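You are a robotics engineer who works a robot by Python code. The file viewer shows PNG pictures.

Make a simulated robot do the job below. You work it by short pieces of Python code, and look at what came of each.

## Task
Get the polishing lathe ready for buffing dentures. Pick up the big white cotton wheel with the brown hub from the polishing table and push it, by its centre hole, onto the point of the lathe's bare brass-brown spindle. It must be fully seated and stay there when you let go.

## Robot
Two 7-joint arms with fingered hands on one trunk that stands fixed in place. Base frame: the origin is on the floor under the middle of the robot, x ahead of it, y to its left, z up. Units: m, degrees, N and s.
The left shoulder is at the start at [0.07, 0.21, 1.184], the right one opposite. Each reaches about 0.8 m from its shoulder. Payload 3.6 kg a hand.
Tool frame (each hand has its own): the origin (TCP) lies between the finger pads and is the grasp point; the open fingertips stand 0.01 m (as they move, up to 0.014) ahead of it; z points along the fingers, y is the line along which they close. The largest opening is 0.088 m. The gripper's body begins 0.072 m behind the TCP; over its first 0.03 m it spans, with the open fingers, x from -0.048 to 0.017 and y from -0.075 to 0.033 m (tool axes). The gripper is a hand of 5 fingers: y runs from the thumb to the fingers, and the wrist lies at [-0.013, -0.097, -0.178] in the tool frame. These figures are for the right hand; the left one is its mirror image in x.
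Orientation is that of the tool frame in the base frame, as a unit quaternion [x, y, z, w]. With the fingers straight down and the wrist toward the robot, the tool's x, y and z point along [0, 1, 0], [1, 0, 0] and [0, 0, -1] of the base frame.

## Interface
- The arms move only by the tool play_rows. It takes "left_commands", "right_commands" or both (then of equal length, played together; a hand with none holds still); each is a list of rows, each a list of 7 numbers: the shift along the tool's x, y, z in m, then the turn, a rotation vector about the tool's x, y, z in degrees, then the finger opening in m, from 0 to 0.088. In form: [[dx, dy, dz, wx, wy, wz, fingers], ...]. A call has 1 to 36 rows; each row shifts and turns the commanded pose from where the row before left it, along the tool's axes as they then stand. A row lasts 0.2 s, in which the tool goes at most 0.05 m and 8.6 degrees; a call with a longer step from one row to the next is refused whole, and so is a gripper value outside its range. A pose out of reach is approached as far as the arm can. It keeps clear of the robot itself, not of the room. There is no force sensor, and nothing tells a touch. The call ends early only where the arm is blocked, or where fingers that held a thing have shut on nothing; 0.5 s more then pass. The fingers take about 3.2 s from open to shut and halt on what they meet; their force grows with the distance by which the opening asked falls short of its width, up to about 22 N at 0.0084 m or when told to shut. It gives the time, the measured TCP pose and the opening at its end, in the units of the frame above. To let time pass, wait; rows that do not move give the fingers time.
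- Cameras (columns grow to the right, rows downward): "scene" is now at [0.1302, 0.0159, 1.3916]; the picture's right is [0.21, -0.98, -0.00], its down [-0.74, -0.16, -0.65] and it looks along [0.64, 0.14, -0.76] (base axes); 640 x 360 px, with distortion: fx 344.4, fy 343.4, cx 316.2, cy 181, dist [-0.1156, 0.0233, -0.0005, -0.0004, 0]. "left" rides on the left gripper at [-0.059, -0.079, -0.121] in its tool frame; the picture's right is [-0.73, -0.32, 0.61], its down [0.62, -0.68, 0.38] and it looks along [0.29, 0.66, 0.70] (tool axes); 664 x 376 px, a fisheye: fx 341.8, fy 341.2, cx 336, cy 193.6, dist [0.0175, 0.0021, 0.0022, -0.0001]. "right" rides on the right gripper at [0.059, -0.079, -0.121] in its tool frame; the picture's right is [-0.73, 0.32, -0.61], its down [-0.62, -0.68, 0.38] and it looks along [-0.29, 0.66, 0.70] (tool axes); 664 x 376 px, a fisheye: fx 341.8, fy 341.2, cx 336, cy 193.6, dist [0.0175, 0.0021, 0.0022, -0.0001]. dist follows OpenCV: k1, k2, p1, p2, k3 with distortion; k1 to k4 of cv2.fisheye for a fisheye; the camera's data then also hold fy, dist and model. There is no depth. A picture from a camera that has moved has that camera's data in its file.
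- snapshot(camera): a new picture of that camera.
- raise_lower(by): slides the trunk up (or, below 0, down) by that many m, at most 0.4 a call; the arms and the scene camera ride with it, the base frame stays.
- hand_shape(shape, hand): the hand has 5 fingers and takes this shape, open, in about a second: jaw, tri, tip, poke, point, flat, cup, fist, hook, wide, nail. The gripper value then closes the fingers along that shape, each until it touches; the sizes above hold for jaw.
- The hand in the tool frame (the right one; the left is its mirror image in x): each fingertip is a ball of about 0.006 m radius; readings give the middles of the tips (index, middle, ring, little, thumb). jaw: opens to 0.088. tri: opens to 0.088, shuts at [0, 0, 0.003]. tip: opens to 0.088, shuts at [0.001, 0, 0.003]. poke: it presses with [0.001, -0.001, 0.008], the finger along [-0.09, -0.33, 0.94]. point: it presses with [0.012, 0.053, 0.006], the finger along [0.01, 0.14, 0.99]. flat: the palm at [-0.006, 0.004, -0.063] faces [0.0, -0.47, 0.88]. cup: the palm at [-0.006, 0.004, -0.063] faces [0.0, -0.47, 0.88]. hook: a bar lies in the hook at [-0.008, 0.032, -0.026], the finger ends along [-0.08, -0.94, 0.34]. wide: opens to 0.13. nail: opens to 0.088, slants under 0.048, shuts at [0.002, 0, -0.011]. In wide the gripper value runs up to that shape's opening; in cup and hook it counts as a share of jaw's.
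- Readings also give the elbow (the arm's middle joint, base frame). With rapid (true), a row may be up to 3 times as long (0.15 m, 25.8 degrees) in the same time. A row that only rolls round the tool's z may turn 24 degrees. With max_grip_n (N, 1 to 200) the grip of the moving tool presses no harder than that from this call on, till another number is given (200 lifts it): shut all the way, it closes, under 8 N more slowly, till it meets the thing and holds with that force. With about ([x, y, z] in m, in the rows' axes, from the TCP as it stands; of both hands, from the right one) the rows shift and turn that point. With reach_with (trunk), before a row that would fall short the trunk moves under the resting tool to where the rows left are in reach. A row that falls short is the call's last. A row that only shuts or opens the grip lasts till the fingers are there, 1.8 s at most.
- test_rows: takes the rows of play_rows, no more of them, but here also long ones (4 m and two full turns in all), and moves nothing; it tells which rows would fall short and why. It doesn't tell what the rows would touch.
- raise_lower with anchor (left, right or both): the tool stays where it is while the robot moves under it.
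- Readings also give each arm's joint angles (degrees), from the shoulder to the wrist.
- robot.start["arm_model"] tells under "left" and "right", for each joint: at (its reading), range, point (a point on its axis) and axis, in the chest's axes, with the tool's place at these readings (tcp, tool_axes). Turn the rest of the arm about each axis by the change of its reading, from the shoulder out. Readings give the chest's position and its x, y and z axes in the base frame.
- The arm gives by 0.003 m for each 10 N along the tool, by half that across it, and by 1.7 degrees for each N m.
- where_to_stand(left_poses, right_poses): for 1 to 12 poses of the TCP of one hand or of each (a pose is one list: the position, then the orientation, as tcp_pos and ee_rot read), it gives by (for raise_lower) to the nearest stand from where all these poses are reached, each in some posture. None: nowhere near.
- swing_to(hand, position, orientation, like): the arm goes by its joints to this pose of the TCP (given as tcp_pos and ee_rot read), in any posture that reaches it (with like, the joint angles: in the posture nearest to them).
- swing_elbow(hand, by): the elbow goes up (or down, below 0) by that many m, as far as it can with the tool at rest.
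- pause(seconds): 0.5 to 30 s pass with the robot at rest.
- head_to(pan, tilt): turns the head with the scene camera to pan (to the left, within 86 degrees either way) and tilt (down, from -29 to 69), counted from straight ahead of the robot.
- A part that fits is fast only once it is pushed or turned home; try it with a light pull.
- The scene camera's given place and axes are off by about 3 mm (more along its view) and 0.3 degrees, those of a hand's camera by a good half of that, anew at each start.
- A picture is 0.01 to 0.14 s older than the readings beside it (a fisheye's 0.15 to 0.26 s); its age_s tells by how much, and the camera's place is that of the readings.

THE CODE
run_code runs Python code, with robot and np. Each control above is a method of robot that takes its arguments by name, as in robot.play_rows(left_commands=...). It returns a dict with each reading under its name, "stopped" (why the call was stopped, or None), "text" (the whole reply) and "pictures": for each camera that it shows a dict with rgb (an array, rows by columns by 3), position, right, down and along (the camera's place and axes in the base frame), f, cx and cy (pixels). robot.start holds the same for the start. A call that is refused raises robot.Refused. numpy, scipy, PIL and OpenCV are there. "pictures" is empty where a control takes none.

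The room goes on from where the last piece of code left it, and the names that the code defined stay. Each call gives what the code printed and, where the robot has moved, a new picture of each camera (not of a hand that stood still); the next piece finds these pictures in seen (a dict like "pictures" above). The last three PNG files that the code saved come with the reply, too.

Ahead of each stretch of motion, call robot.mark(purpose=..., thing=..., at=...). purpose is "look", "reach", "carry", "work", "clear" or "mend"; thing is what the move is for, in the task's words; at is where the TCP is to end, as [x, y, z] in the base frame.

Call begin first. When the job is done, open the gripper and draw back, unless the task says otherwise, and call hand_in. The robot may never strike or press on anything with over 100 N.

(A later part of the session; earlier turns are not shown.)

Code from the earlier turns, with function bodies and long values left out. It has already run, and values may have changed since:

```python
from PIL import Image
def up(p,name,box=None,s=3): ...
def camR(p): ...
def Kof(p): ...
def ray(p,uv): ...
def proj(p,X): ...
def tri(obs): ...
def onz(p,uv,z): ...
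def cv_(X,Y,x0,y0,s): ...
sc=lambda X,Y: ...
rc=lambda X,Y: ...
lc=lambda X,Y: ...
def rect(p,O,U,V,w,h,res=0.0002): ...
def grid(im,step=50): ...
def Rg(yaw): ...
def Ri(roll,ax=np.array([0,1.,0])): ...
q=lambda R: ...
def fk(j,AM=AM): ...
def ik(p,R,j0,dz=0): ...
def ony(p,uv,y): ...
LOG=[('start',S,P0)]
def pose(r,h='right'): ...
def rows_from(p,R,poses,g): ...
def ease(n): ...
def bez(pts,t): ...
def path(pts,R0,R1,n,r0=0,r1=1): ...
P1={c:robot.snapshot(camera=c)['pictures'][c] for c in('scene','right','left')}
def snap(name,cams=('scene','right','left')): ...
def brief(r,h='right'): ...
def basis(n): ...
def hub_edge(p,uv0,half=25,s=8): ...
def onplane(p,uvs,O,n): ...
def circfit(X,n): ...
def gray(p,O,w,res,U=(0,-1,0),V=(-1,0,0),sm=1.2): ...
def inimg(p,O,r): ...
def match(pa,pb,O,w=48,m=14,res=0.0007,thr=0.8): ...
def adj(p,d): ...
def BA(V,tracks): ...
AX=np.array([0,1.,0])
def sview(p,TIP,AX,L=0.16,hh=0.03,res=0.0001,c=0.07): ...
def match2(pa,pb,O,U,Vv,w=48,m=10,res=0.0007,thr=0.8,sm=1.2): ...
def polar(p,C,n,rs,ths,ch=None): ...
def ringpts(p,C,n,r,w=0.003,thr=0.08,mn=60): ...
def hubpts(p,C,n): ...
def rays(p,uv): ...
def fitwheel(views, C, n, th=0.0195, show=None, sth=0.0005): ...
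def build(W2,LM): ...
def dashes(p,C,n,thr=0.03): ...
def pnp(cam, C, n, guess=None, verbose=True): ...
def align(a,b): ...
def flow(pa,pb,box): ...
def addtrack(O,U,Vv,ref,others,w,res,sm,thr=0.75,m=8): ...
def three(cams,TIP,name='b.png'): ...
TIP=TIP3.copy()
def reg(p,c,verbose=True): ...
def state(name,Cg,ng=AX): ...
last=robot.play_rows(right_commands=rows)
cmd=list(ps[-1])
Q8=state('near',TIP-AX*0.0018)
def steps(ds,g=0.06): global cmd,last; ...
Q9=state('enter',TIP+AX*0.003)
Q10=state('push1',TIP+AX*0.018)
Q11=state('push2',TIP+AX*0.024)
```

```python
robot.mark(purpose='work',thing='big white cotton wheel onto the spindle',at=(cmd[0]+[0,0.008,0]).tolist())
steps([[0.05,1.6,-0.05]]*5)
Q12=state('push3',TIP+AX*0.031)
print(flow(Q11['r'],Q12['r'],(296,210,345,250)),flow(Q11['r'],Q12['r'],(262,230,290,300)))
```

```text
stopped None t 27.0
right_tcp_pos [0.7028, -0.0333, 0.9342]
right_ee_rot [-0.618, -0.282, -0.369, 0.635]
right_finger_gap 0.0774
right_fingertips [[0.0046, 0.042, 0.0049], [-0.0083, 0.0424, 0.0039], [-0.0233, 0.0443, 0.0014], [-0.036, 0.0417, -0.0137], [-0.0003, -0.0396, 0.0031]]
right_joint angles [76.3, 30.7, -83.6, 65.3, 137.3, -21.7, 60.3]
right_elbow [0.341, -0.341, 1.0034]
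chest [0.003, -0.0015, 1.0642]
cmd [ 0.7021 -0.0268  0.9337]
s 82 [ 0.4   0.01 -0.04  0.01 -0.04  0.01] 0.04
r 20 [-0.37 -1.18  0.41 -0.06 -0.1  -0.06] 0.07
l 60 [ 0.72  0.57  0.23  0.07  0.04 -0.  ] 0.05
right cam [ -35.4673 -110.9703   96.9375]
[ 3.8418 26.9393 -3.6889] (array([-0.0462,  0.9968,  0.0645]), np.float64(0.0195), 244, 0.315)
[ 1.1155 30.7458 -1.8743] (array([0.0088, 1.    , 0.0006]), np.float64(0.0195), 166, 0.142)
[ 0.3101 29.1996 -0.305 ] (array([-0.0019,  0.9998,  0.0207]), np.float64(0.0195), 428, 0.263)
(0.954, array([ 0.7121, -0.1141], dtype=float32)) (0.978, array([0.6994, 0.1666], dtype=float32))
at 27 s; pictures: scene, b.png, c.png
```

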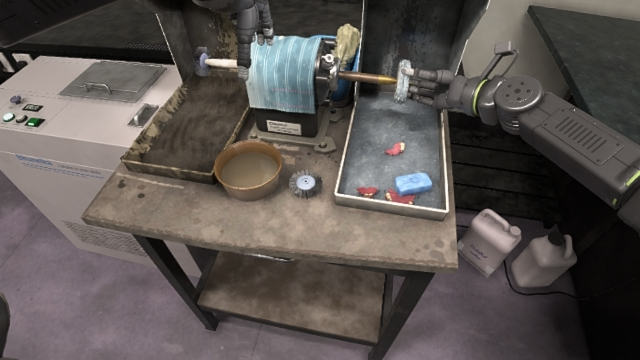

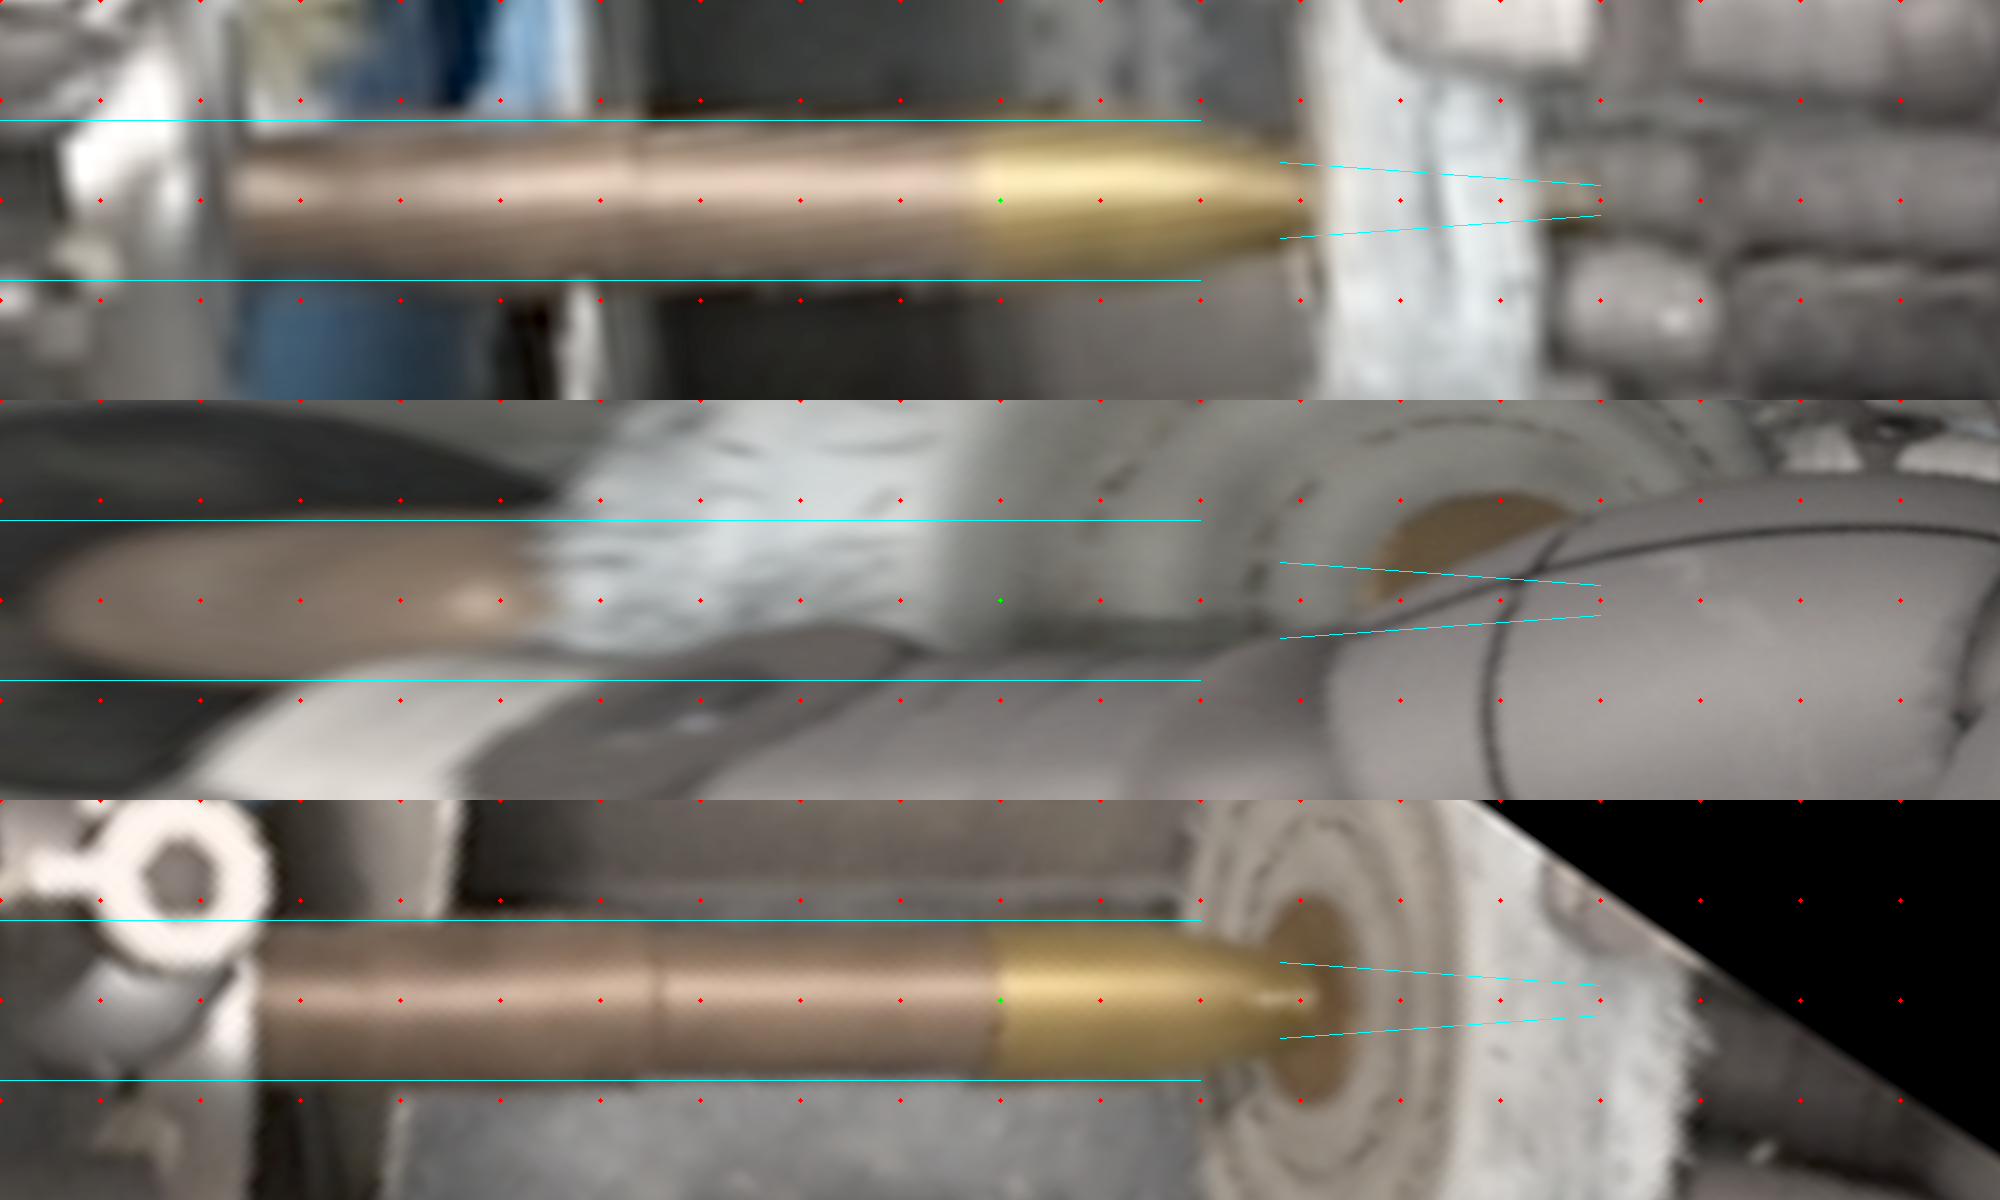

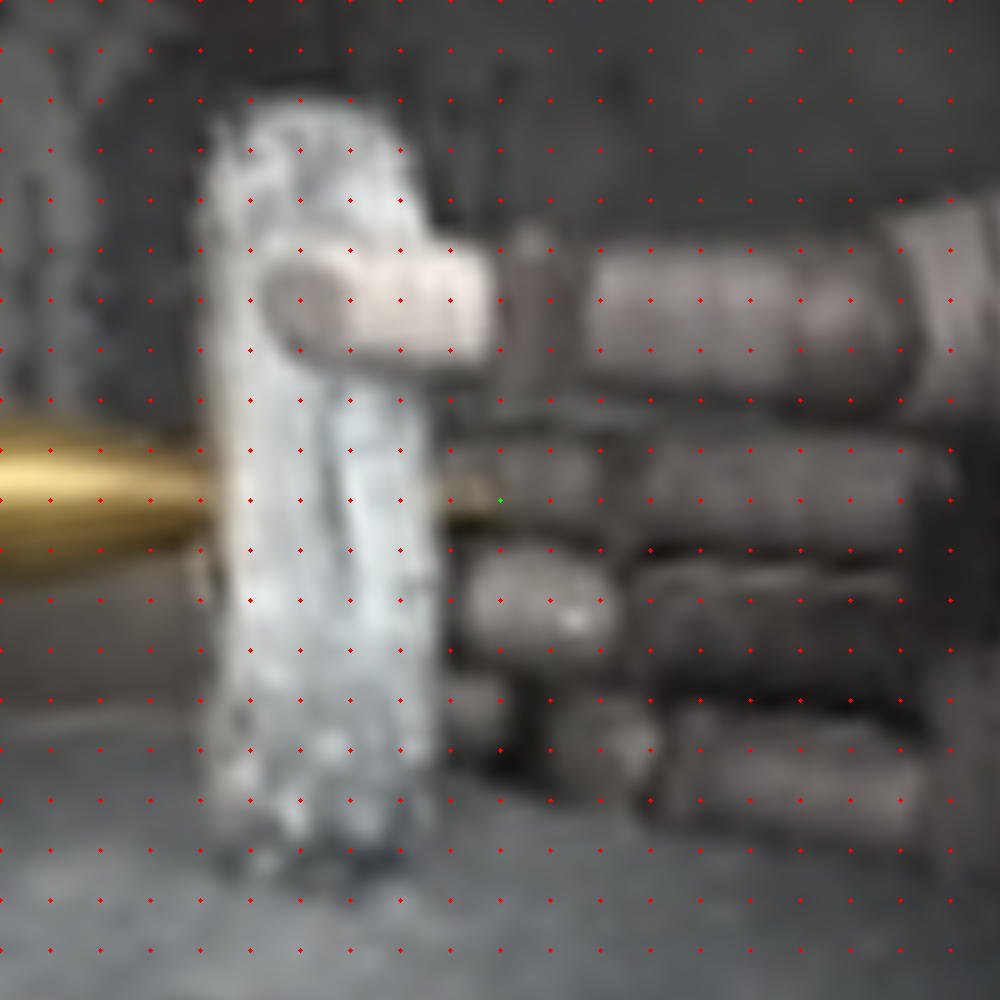

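```python
robot.mark(purpose='work',thing='big white cotton wheel onto the spindle',at=[0.7025,-0.032,0.934])
steps([[0,1.5,0],[0,1.5,0],[0,1,0]])
Q13=state('push4',TIP+AX*0.030)
print(flow(Q12['r'],Q13['r'],(296,210,345,250)),flow(Q12['r'],Q13['r'],(262,230,290,300)),last['chest axes'])
```

```text
stopped None t 27.9
right_tcp_pos [0.7031, -0.0329, 0.934]
right_ee_rot [-0.618, -0.282, -0.369, 0.634]
right_finger_gap 0.0773
right_fingertips [[0.0046, 0.0404, 0.0047], [-0.0093, 0.0428, 0.0043], [-0.024, 0.0428, 0.001], [-0.036, 0.0417, -0.0137], [-0.0003, -0.0396, 0.0031]]
right_joint angles [76.4, 30.4, -83.7, 65.1, 137.2, -21.6, 60.4]
right_elbow [0.3434, -0.3392, 1.0008]
chest [0.0033, -0.0006, 1.0642]
cmd [ 0.7021 -0.0228  0.9337]
s 83 [ 0.32  0.04 -0.    0.01 -0.02 -0.  ] 0.05
r 18 [ 0.86 -0.49 -0.87 -0.06 -0.13 -0.01] 0.06
l 60 [-0.22  0.57  0.57  0.01  0.12  0.  ] 0.05
right cam [ -35.6836 -110.8836   96.6938]
[ 2.6836 27.2434 -3.034 ] (array([-0.0589,  0.9969,  0.0518]), np.float64(0.0195), 204, 0.338)
[ 0.4475 29.6291 -1.7906] (array([-0.0084,  1.    , -0.0027]), np.float64(0.0195), 169, 0.113)
[ 0.1476 28.8696 -0.5699] (array([-0.0063,  0.9997,  0.0237]), np.float64(0.0195), 393, 0.279)
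(0.913, array([ 0.3211, -0.0411], dtype=float32)) (0.984, array([ 0.1246, -0.0014], dtype=float32)) [[1.0, -0.0005, -0.0027], [0.0005, 1.0, 0.0025], [0.0027, -0.0025, 1.0]]
at 28 s; pictures: scene, b.png, c.png
```

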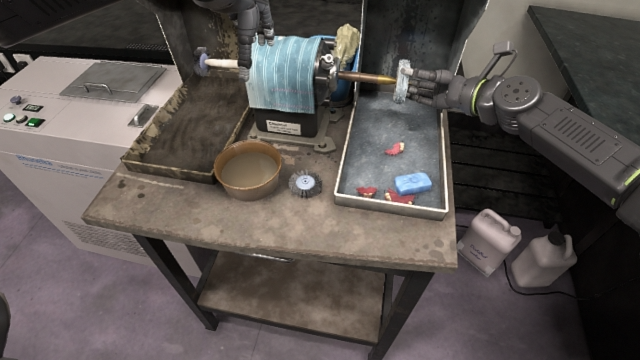

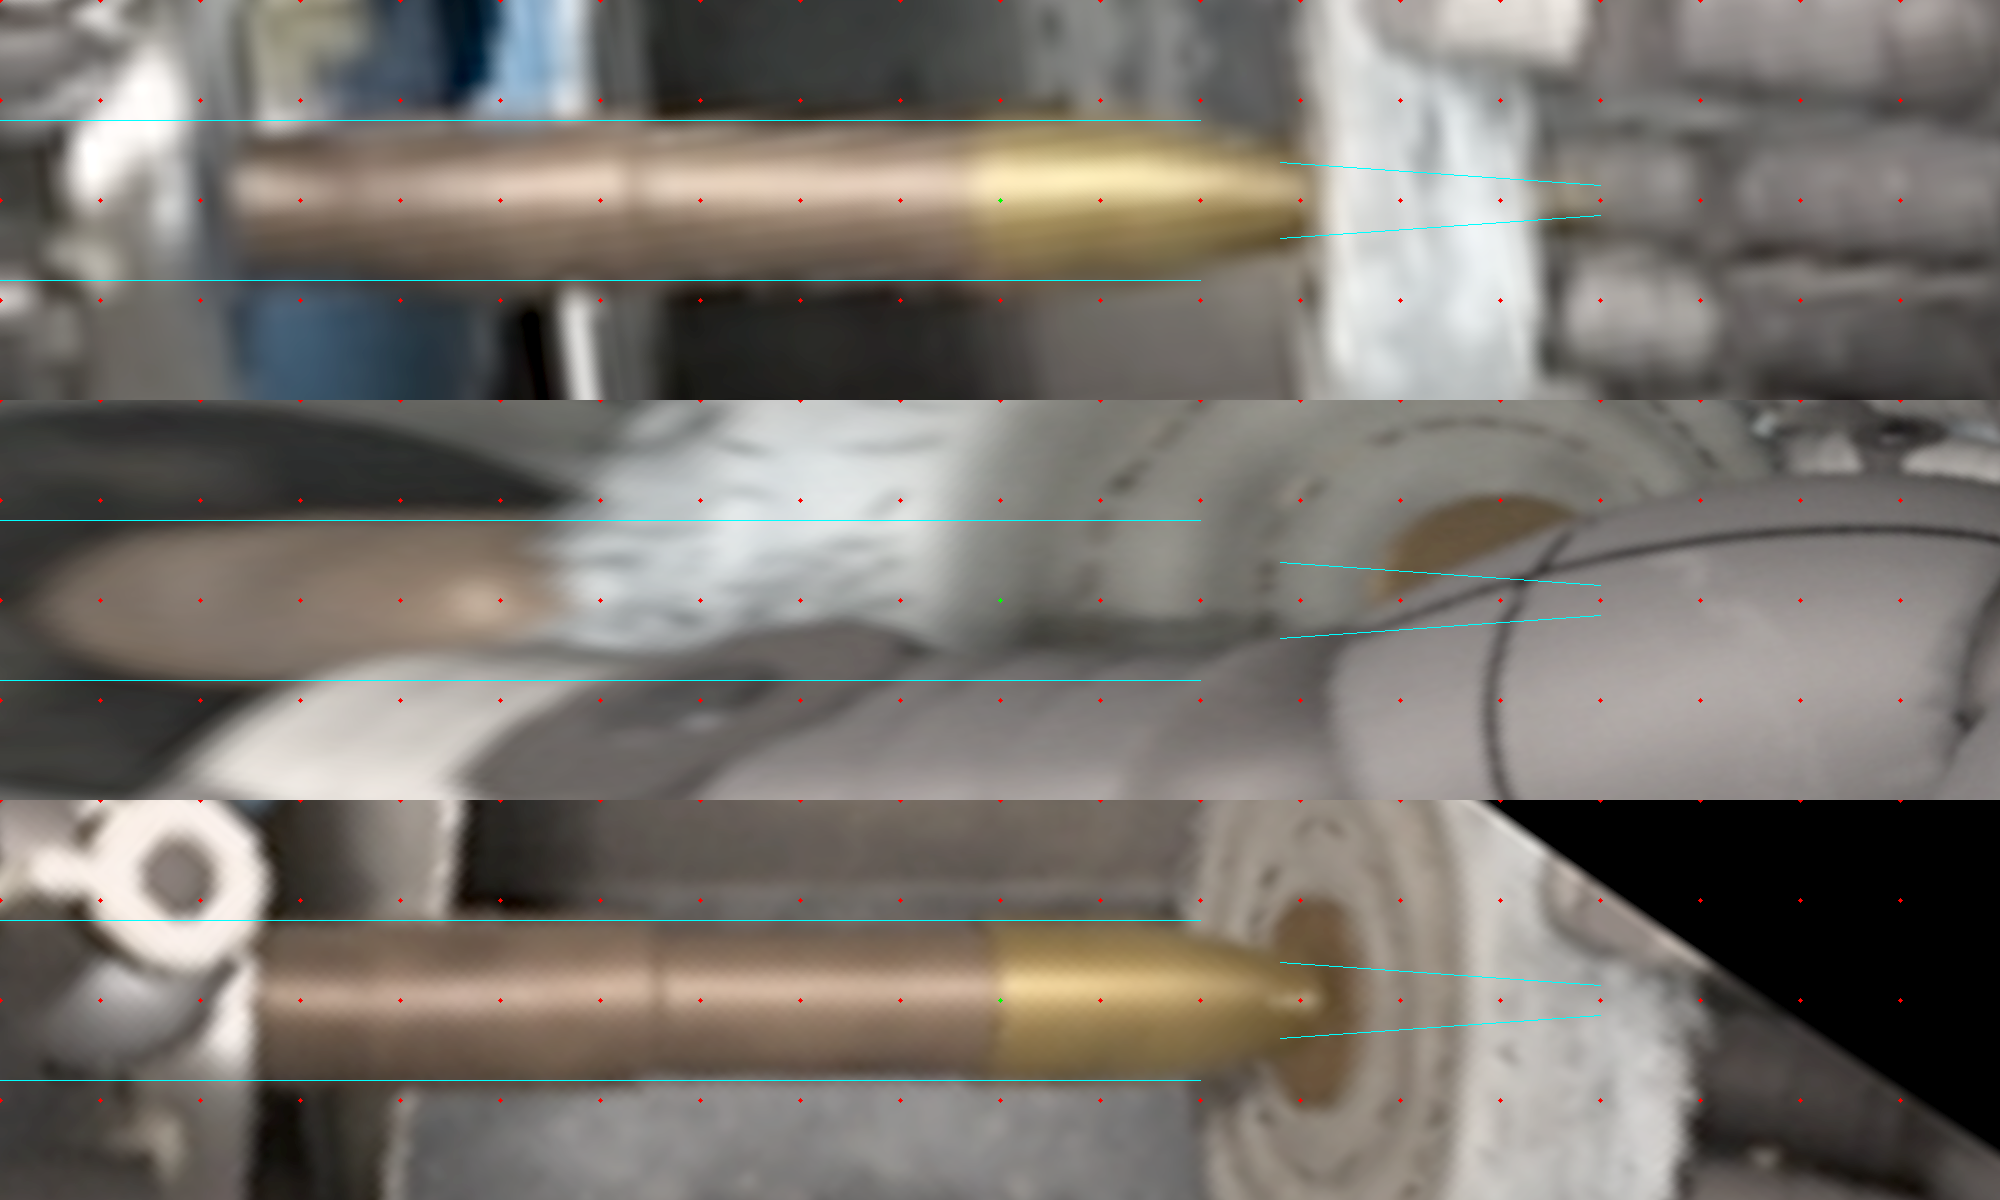

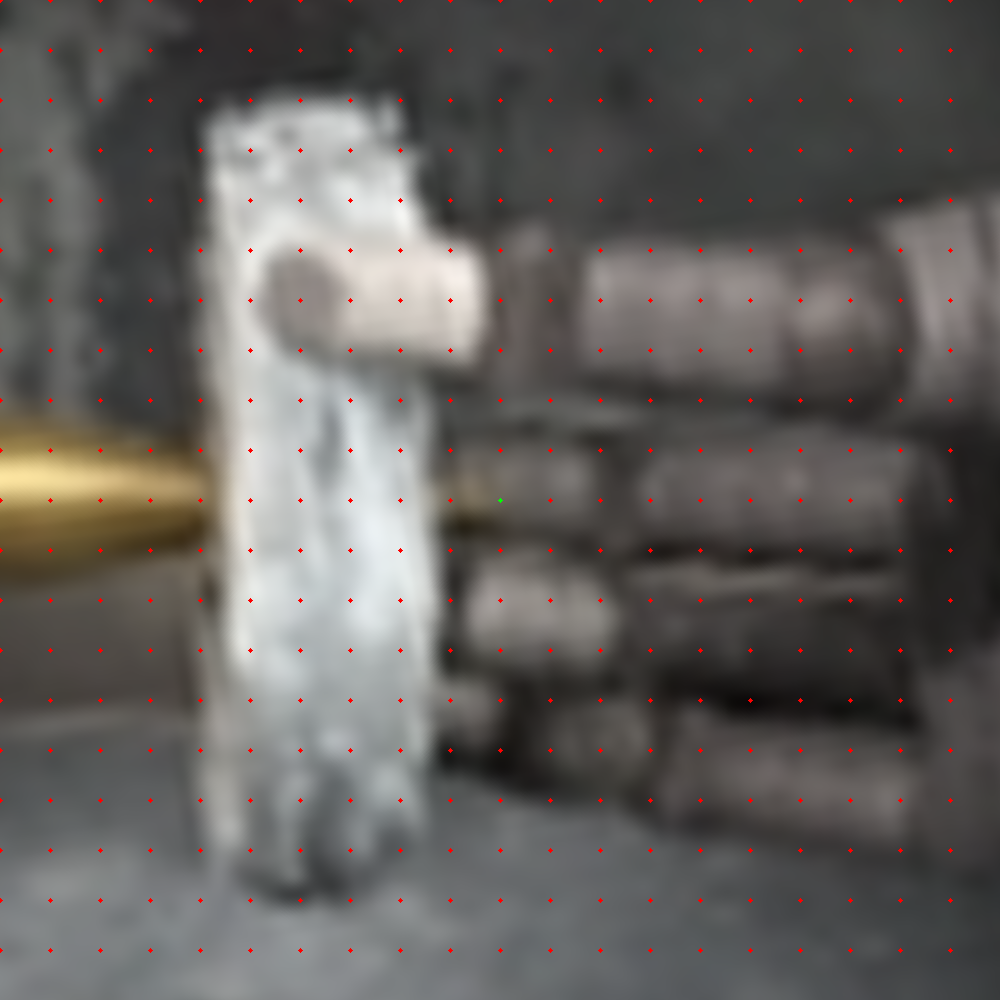

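```python
robot.mark(purpose='work',thing='big white cotton wheel, light pull to check the seat',at=[0.7025,-0.0345,0.934])
steps([[0,-3,0],[0,-3,0],[0,-2.5,0],[0,-1.5,0],[0,-1,0],[0,-0.7,0]])
Q14=state('pull',TIP+AX*0.029)
print(flow(Q13['r'],Q14['r'],(296,210,345,250)),flow(Q13['r'],Q14['r'],(262,230,290,300)))
for nm,r,P in LOG[-8:]:print(nm,r['chest axes'][1],P['scene']['position'])
```

```text
stopped None t 29.3
right_tcp_pos [0.702, -0.034, 0.9346]
right_ee_rot [-0.618, -0.283, -0.367, 0.635]
right_finger_gap 0.0779
right_fingertips [[0.0046, 0.0404, 0.0047], [-0.0088, 0.0444, 0.0036], [-0.0238, 0.0442, -0.0002], [-0.036, 0.0417, -0.0137], [-0.001, -0.0391, 0.0026]]
right_joint angles [76.1, 31.2, -83.0, 65.7, 137.1, -22.1, 60.2]
right_elbow [0.3391, -0.3453, 0.999]
chest [0.0046, 0.001, 1.0635]
cmd [ 0.7021 -0.0345  0.9337]
s 83 [ 0.21  0.16 -0.02  0.02 -0.01  0.  ] 0.04
r 19 [ 0.77 -0.88 -0.28  0.01  0.   -0.04] 0.08
l 59 [ 1.48  0.23  0.24  0.05 -0.06 -0.09] 0.04
right cam [ -35.157  -111.8178   97.1624]
[ 0.9866 28.6534 -1.2567] (array([-0.0329,  0.9995,  0.0035]), np.float64(0.0195), 247, 0.311)
[ 0.3514 29.2581 -1.6032] (array([-0.0093,  0.9999, -0.0069]), np.float64(0.0195), 158, 0.12)
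[ 0.3883 29.1379 -0.7601] (array([-0.0036,  0.9999,  0.0163]), np.float64(0.0195), 409, 0.25)
(0.972, array([-0.3998,  0.5039], dtype=float32)) (0.978, array([-0.5415, -0.0867], dtype=float32))
preins2 [0.0, 1.0, -0.0002] [0.1305 0.0163 1.2723]
near [0.0, 1.0, -0.0002] [0.1305 0.0162 1.2723]
enter [0.0, 1.0, -0.0002] [0.1305 0.0163 1.2723]
push1 [0.0, 1.0, -0.0003] [0.1306 0.0164 1.2723]
push2 [0.0, 1.0, -0.0003] [0.1305 0.0164 1.2723]
push3 [0.0006, 1.0, 0.0014] [0.1305 0.0142 1.2713]
push4 [0.0005, 1.0, 0.0025] [0.1296 0.0129 1.2714]
pull [-0.0005, 1.0, -0.0004] [0.1315 0.0167 1.2712]
at 29 s; pictures: scene, left, b.png, c.png
```

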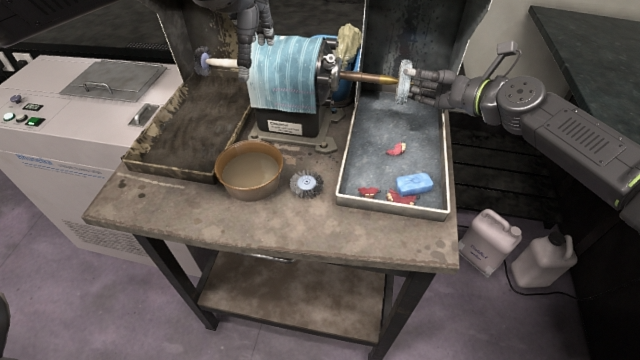

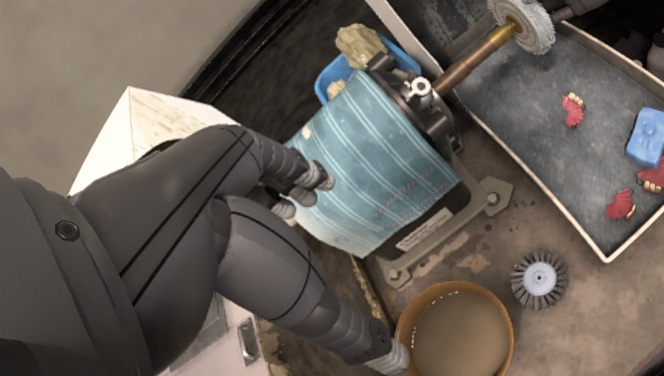

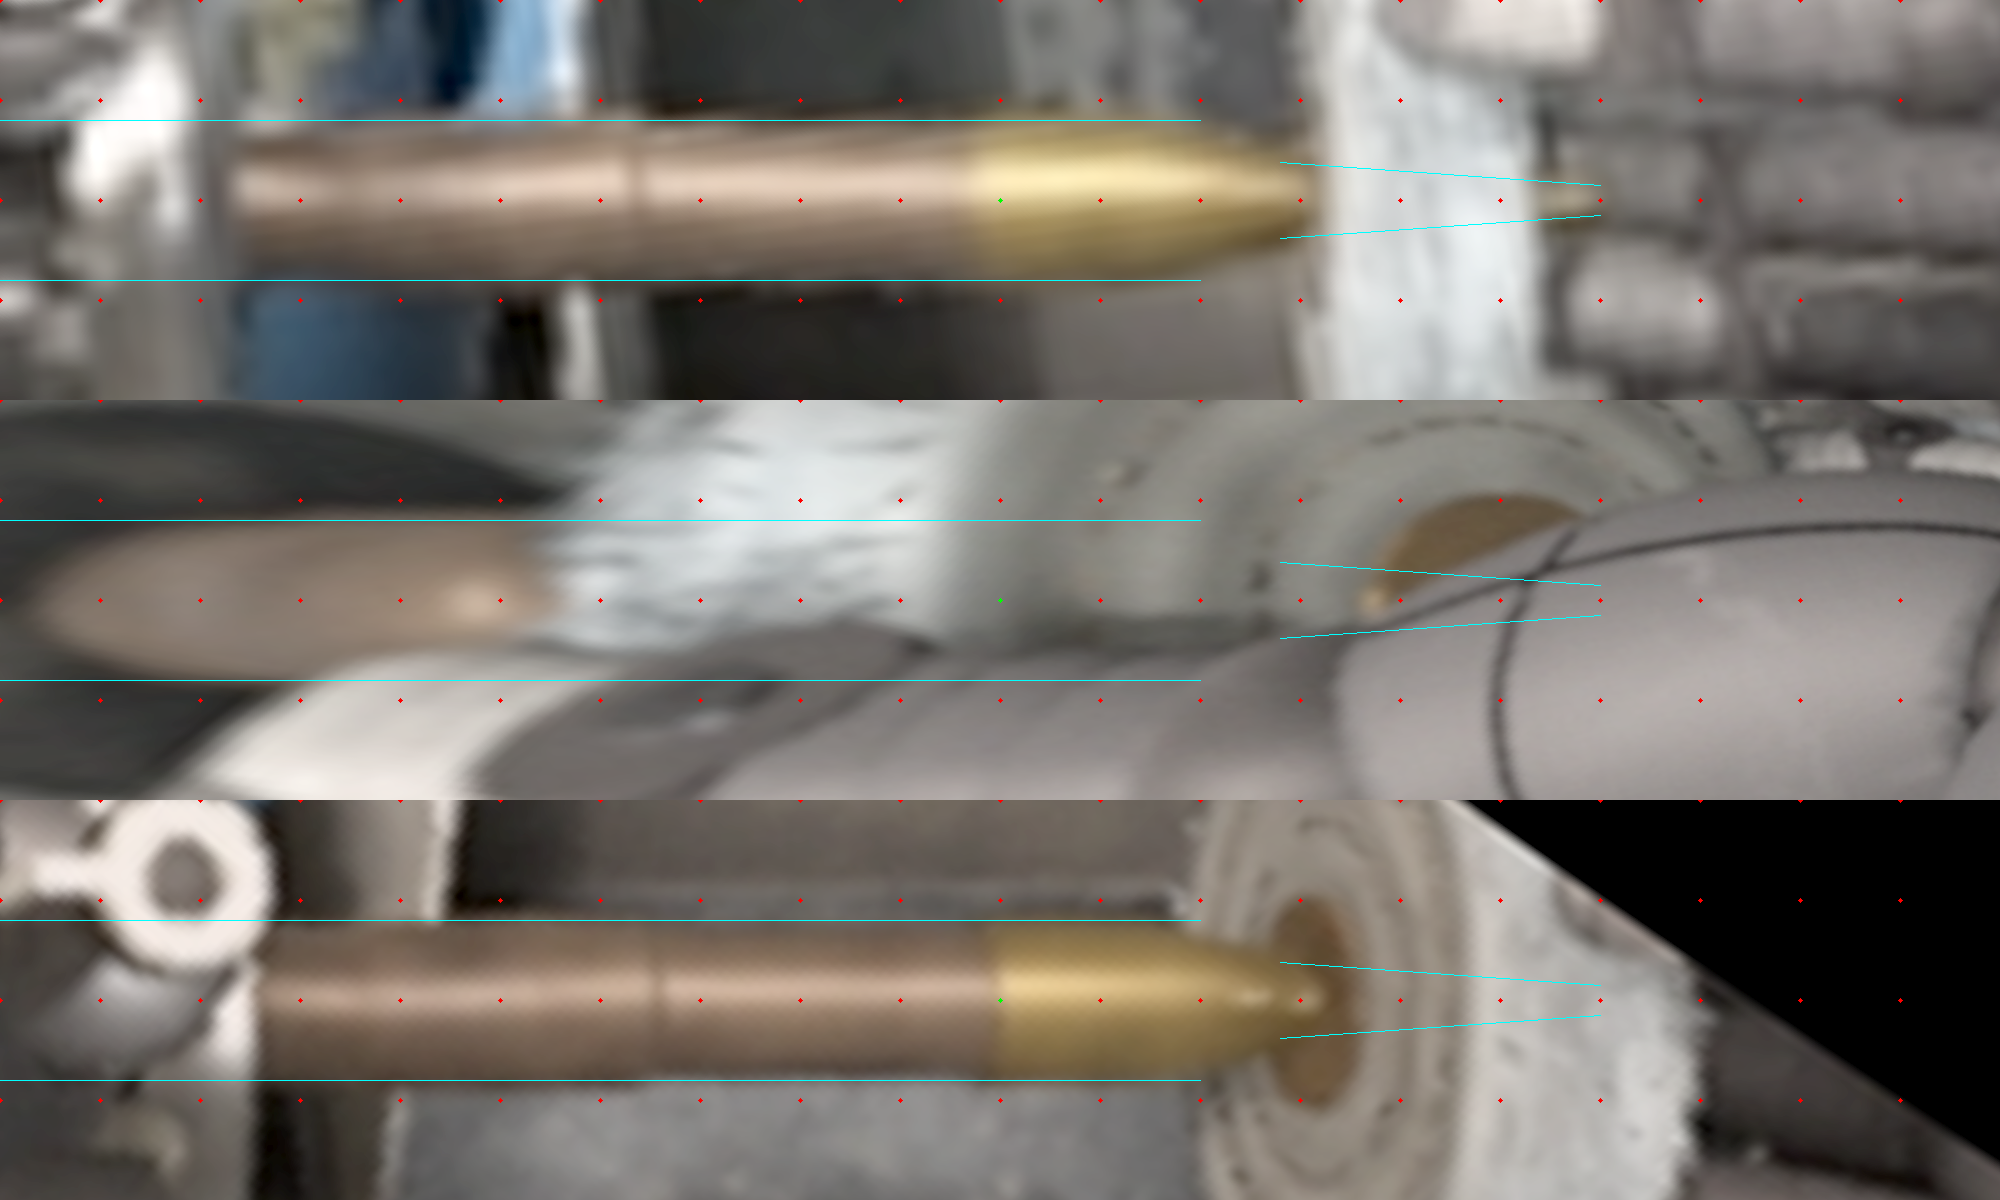

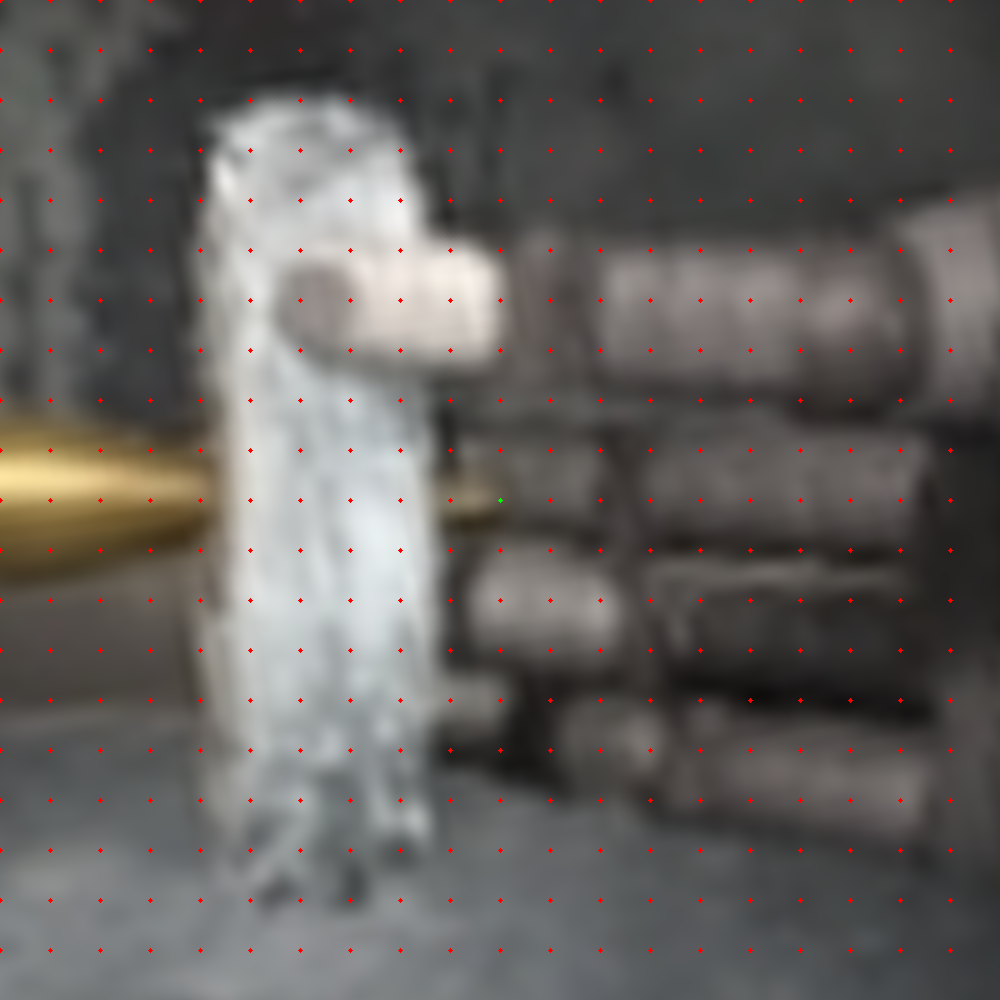

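```python
steps([[0,-1,0],[0,-1,0]])
Q15=state('pull2',TIP+AX*0.029)
print(flow(Q14['r'],Q15['r'],(296,210,345,250)),flow(Q14['r'],Q15['r'],(262,230,290,300)))
for nm,r,P in LOG[-3:]:print(nm,r['chest axes'][1],P['scene']['position'])
```

```text
stopped None t 29.9
right_tcp_pos [0.702, -0.0343, 0.9348]
right_ee_rot [-0.617, -0.283, -0.367, 0.636]
right_finger_gap 0.078
right_fingertips [[0.0046, 0.0404, 0.0047], [-0.0088, 0.0444, 0.0036], [-0.0235, 0.0439, 0.0011], [-0.036, 0.0417, -0.0137], [-0.001, -0.0391, 0.0026]]
right_joint angles [75.9, 31.2, -82.7, 65.5, 137.2, -22.4, 59.9]
right_elbow [0.3391, -0.3453, 0.999]
chest [0.0048, 0.0005, 1.0627]
cmd [ 0.7021 -0.0365  0.9337]
s 82 [ 0.38  0.11  0.09  0.02 -0.02  0.01] 0.03
r 19 [ 0.59 -1.02 -0.52 -0.04 -0.02 -0.05] 0.08
l 59 [-0.1   0.16  0.2   0.15  0.05 -0.11] 0.04
right cam [ -35.0007 -112.3601   97.5558]
[ 2.3566 27.297  -2.4646] (array([-0.0348,  0.9979,  0.0547]), np.float64(0.0195), 225, 0.266)
[ 0.5337 29.5279 -1.8111] (array([-0.0077,  1.    , -0.0026]), np.float64(0.0195), 165, 0.093)
[ 0.0852 28.6317 -0.2472] (array([-0.0098,  0.9994,  0.0328]), np.float64(0.0195), 407, 0.201)
(0.955, array([0.4336, 0.4498], dtype=float32)) (0.974, array([1.0251, 1.1659], dtype=float32))
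push4 [0.0005, 1.0, 0.0025] [0.1296 0.0129 1.2714]
pull [-0.0005, 1.0, -0.0004] [0.1315 0.0167 1.2712]
pull2 [-0.0003, 1.0, -0.0012] [0.1313 0.0176 1.2712]
at 30 s; pictures: scene, b.png, c.png
```

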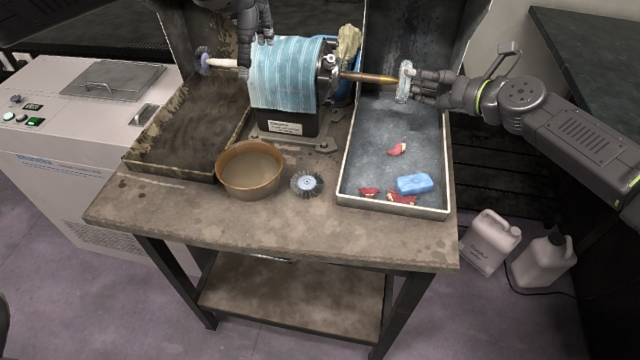

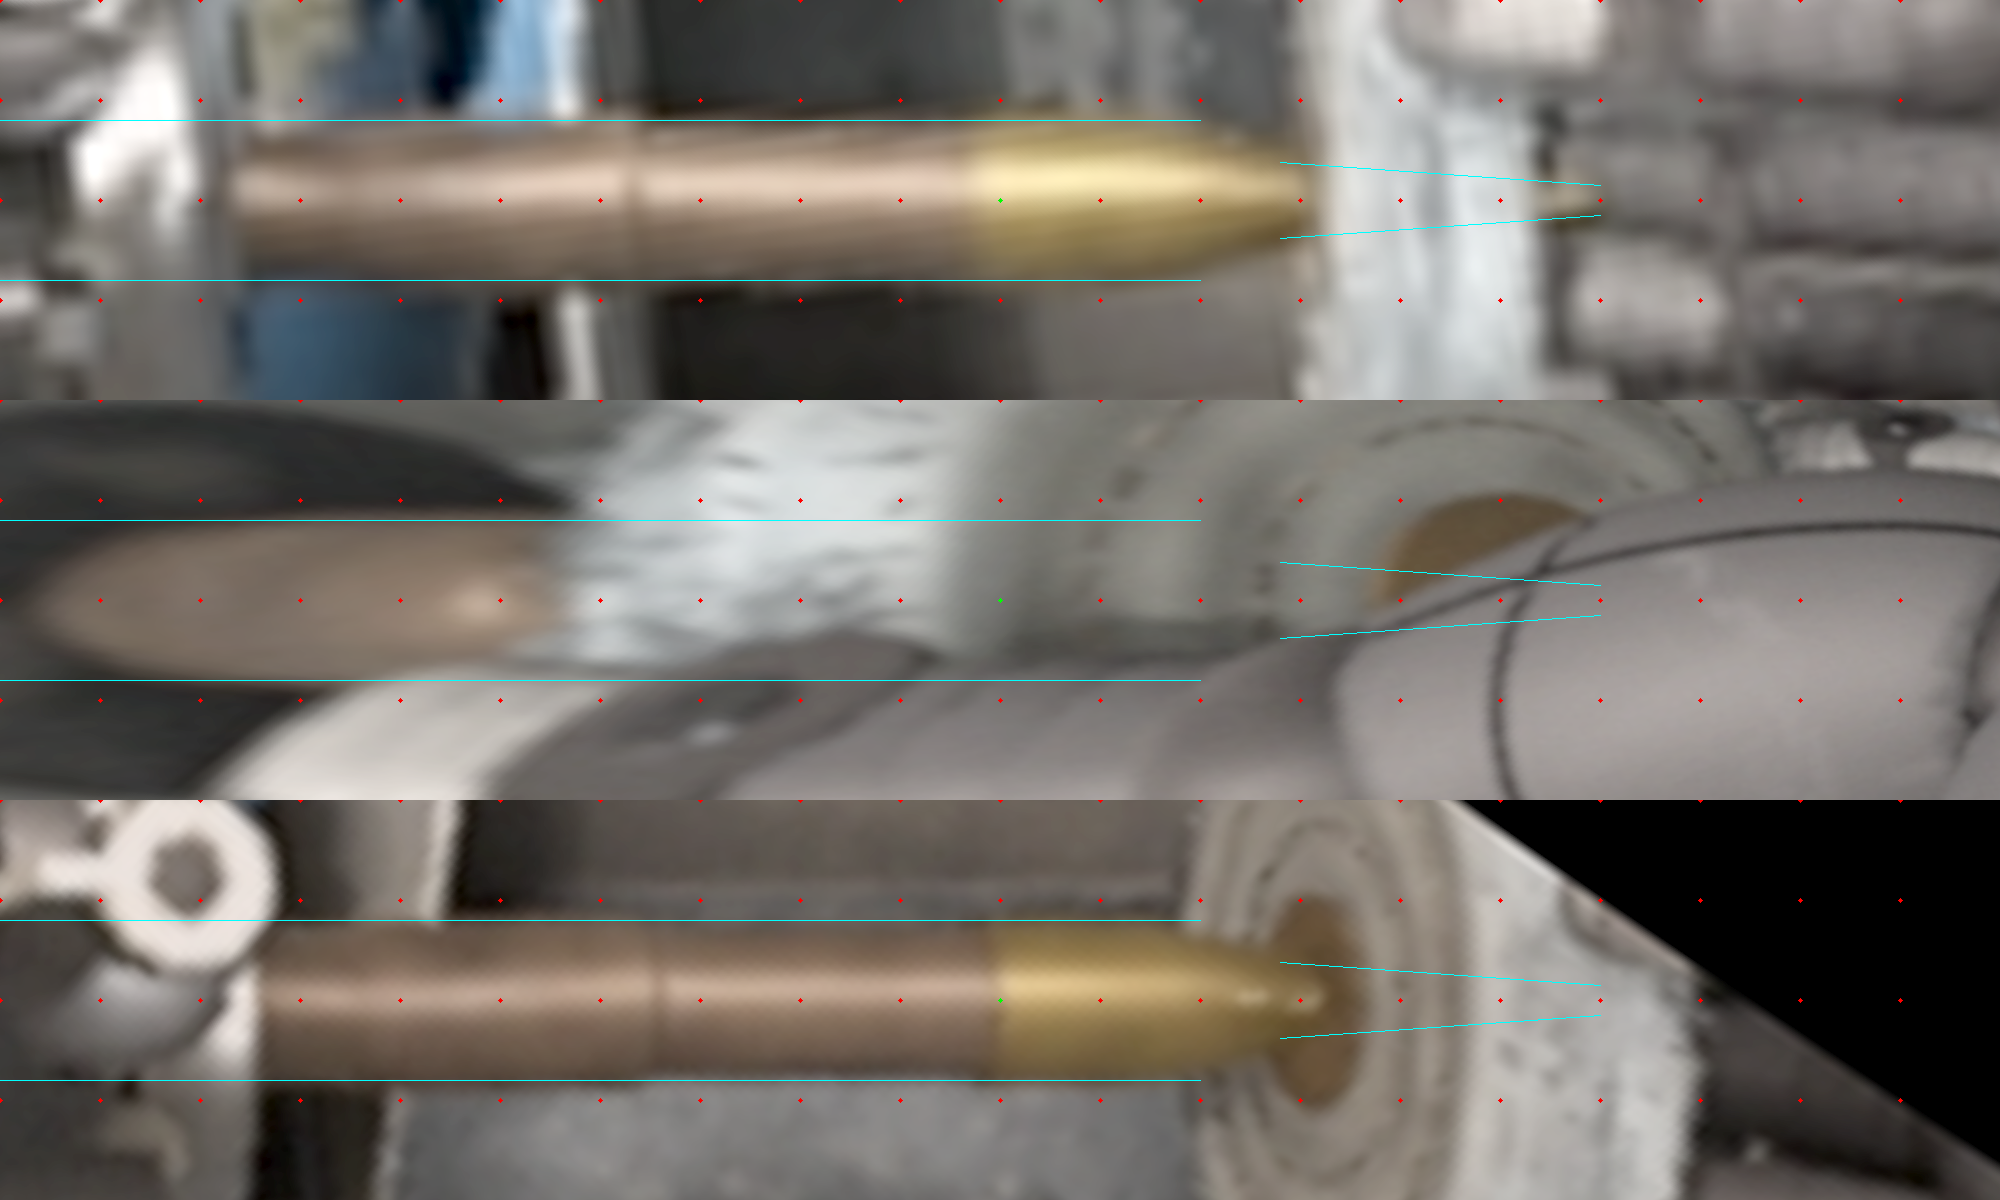

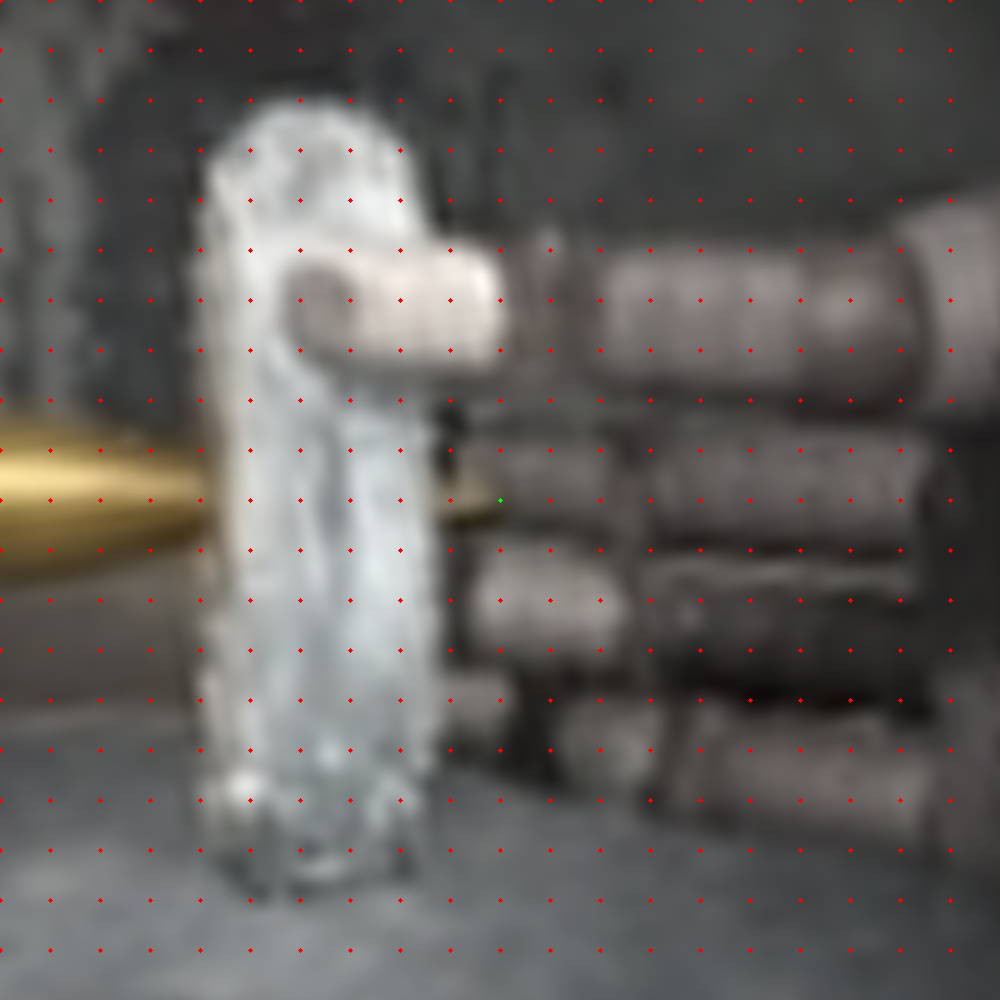

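```python
T=np.array([0.58,-0.13,0.955])
robot.mark(purpose='clear',thing='big white cotton wheel',at=T.tolist())
steps([[0,2,0],[0,1.7,0],[0,0,0]],[0.06,0.06,0.088])
if last['right_finger_gap']>0.086:
    p0=cmd[0].copy();R=cmd[1]
    ps=[(p0-AX*d,R) for d in(0.004,0.011,0.02,0.029)]
    pts=[ps[-1][0],[0.699,-0.085,0.934],[0.64,-0.095,0.945],T]
    ps+=[(bez(pts,t),R) for t in(0.14,0.29,0.44,0.59,0.73,0.85,0.94,1)]
    rows=rows_from(p0,R,ps,0.088);t=robot.test_rows(right_commands=rows)['text'];print(t)
    if t.startswith('every row'):
        last=robot.play_rows(right_commands=rows);brief(last);cmd=list(ps[-1])
        Q16=state('clear',TIP+AX*0.029)
```

```text
stopped None t 33.0
right_tcp_pos [0.703, -0.0322, 0.9348]
right_ee_rot [-0.618, -0.282, -0.368, 0.634]
right_finger_gap 0.0826
right_fingertips [[0.0048, 0.0482, 0.0019], [-0.0094, 0.0499, 0.0031], [-0.0227, 0.0499, -0.0003], [-0.0361, 0.0466, -0.0166], [-0.0007, -0.0498, 0.0006]]
right_joint angles [76.2, 31.0, -83.1, 65.5, 136.8, -22.1, 60.6]
right_elbow [0.3407, -0.3438, 1.0]
chest [0.0027, -0.0006, 1.064]
cmd [ 0.7021 -0.0328  0.9337]
at 33 s; pictures: scene, right
```

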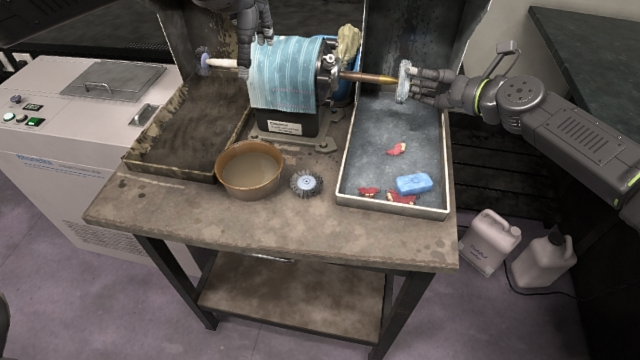

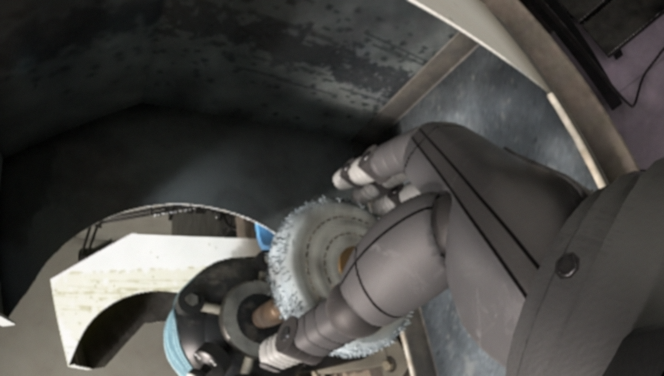

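```python
p0=cmd[0].copy();R=cmd[1]
ps=[(p0-AX*d,R) for d in(0.004,0.011,0.02,0.029)]
pts=[ps[-1][0],[0.699,-0.085,0.934],[0.64,-0.095,0.945],T]
ps+=[(bez(pts,t),R) for t in(0.14,0.29,0.44,0.59,0.73,0.85,0.94,1)]
rows=rows_from(p0,R,ps,0.088);t=robot.test_rows(right_commands=rows)['text'];print(t)
if t.startswith('every row'):
    robot.mark(purpose='clear',thing='big white cotton wheel',at=T.tolist())
    last=robot.play_rows(right_commands=rows);brief(last);cmd=list(ps[-1])
    Q16=state('clear',TIP+AX*0.029)
    Image.fromarray(np.vstack([P1['left']['rgb'],Q16['l']['rgb']])).save('a.png')
```

```text
every row is in reach
right fingertips at the last pose, as now bent (base frame): [[0.624, -0.13, 0.932], [0.616, -0.127, 0.919], [0.609, -0.128, 0.909], [0.597, -0.143, 0.898], [0.54, -0.127, 0.985]]
stopped None t 35.9
right_tcp_pos [0.5799, -0.1299, 0.9583]
right_ee_rot [-0.618, -0.281, -0.37, 0.634]
right_finger_gap 0.0826
right_fingertips [[0.0048, 0.0482, 0.0019], [-0.0094, 0.0499, 0.0031], [-0.0227, 0.0499, -0.0003], [-0.0361, 0.0466, -0.0166], [-0.0007, -0.0498, 0.0006]]
right_joint angles [78.0, 61.9, -87.8, 102.4, 133.7, -15.5, 68.1]
right_elbow [0.2354, -0.4654, 1.0296]
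chest [0.0032, -0.0003, 1.0644]
s 88 [ 0.33  0.11  0.08  0.02 -0.02  0.01] 0.03
r 13 [-0.71 -1.95  2.22  0.16 -0.04  0.24] 0.07
l 62 [-0.    0.15  0.47  0.11 -0.04 -0.09] 0.04
right cam [-156.1287 -206.1893  119.6731]
[ 1.7654 27.6954 -2.1811] (array([-0.0075,  1.    ,  0.0015]), np.float64(0.0195), 257, 0.267)
[ 1.8149 31.1283 -2.0011] (array([ 0.0126,  0.9999, -0.0037]), np.float64(0.0195), 200, 0.25)
[-0.0199 28.8519 -0.514 ] (array([-0.0005,  1.    ,  0.0069]), np.float64(0.0195), 460, 0.284)
at 36 s; pictures: scene, right, b.png, c.png, a.png
```

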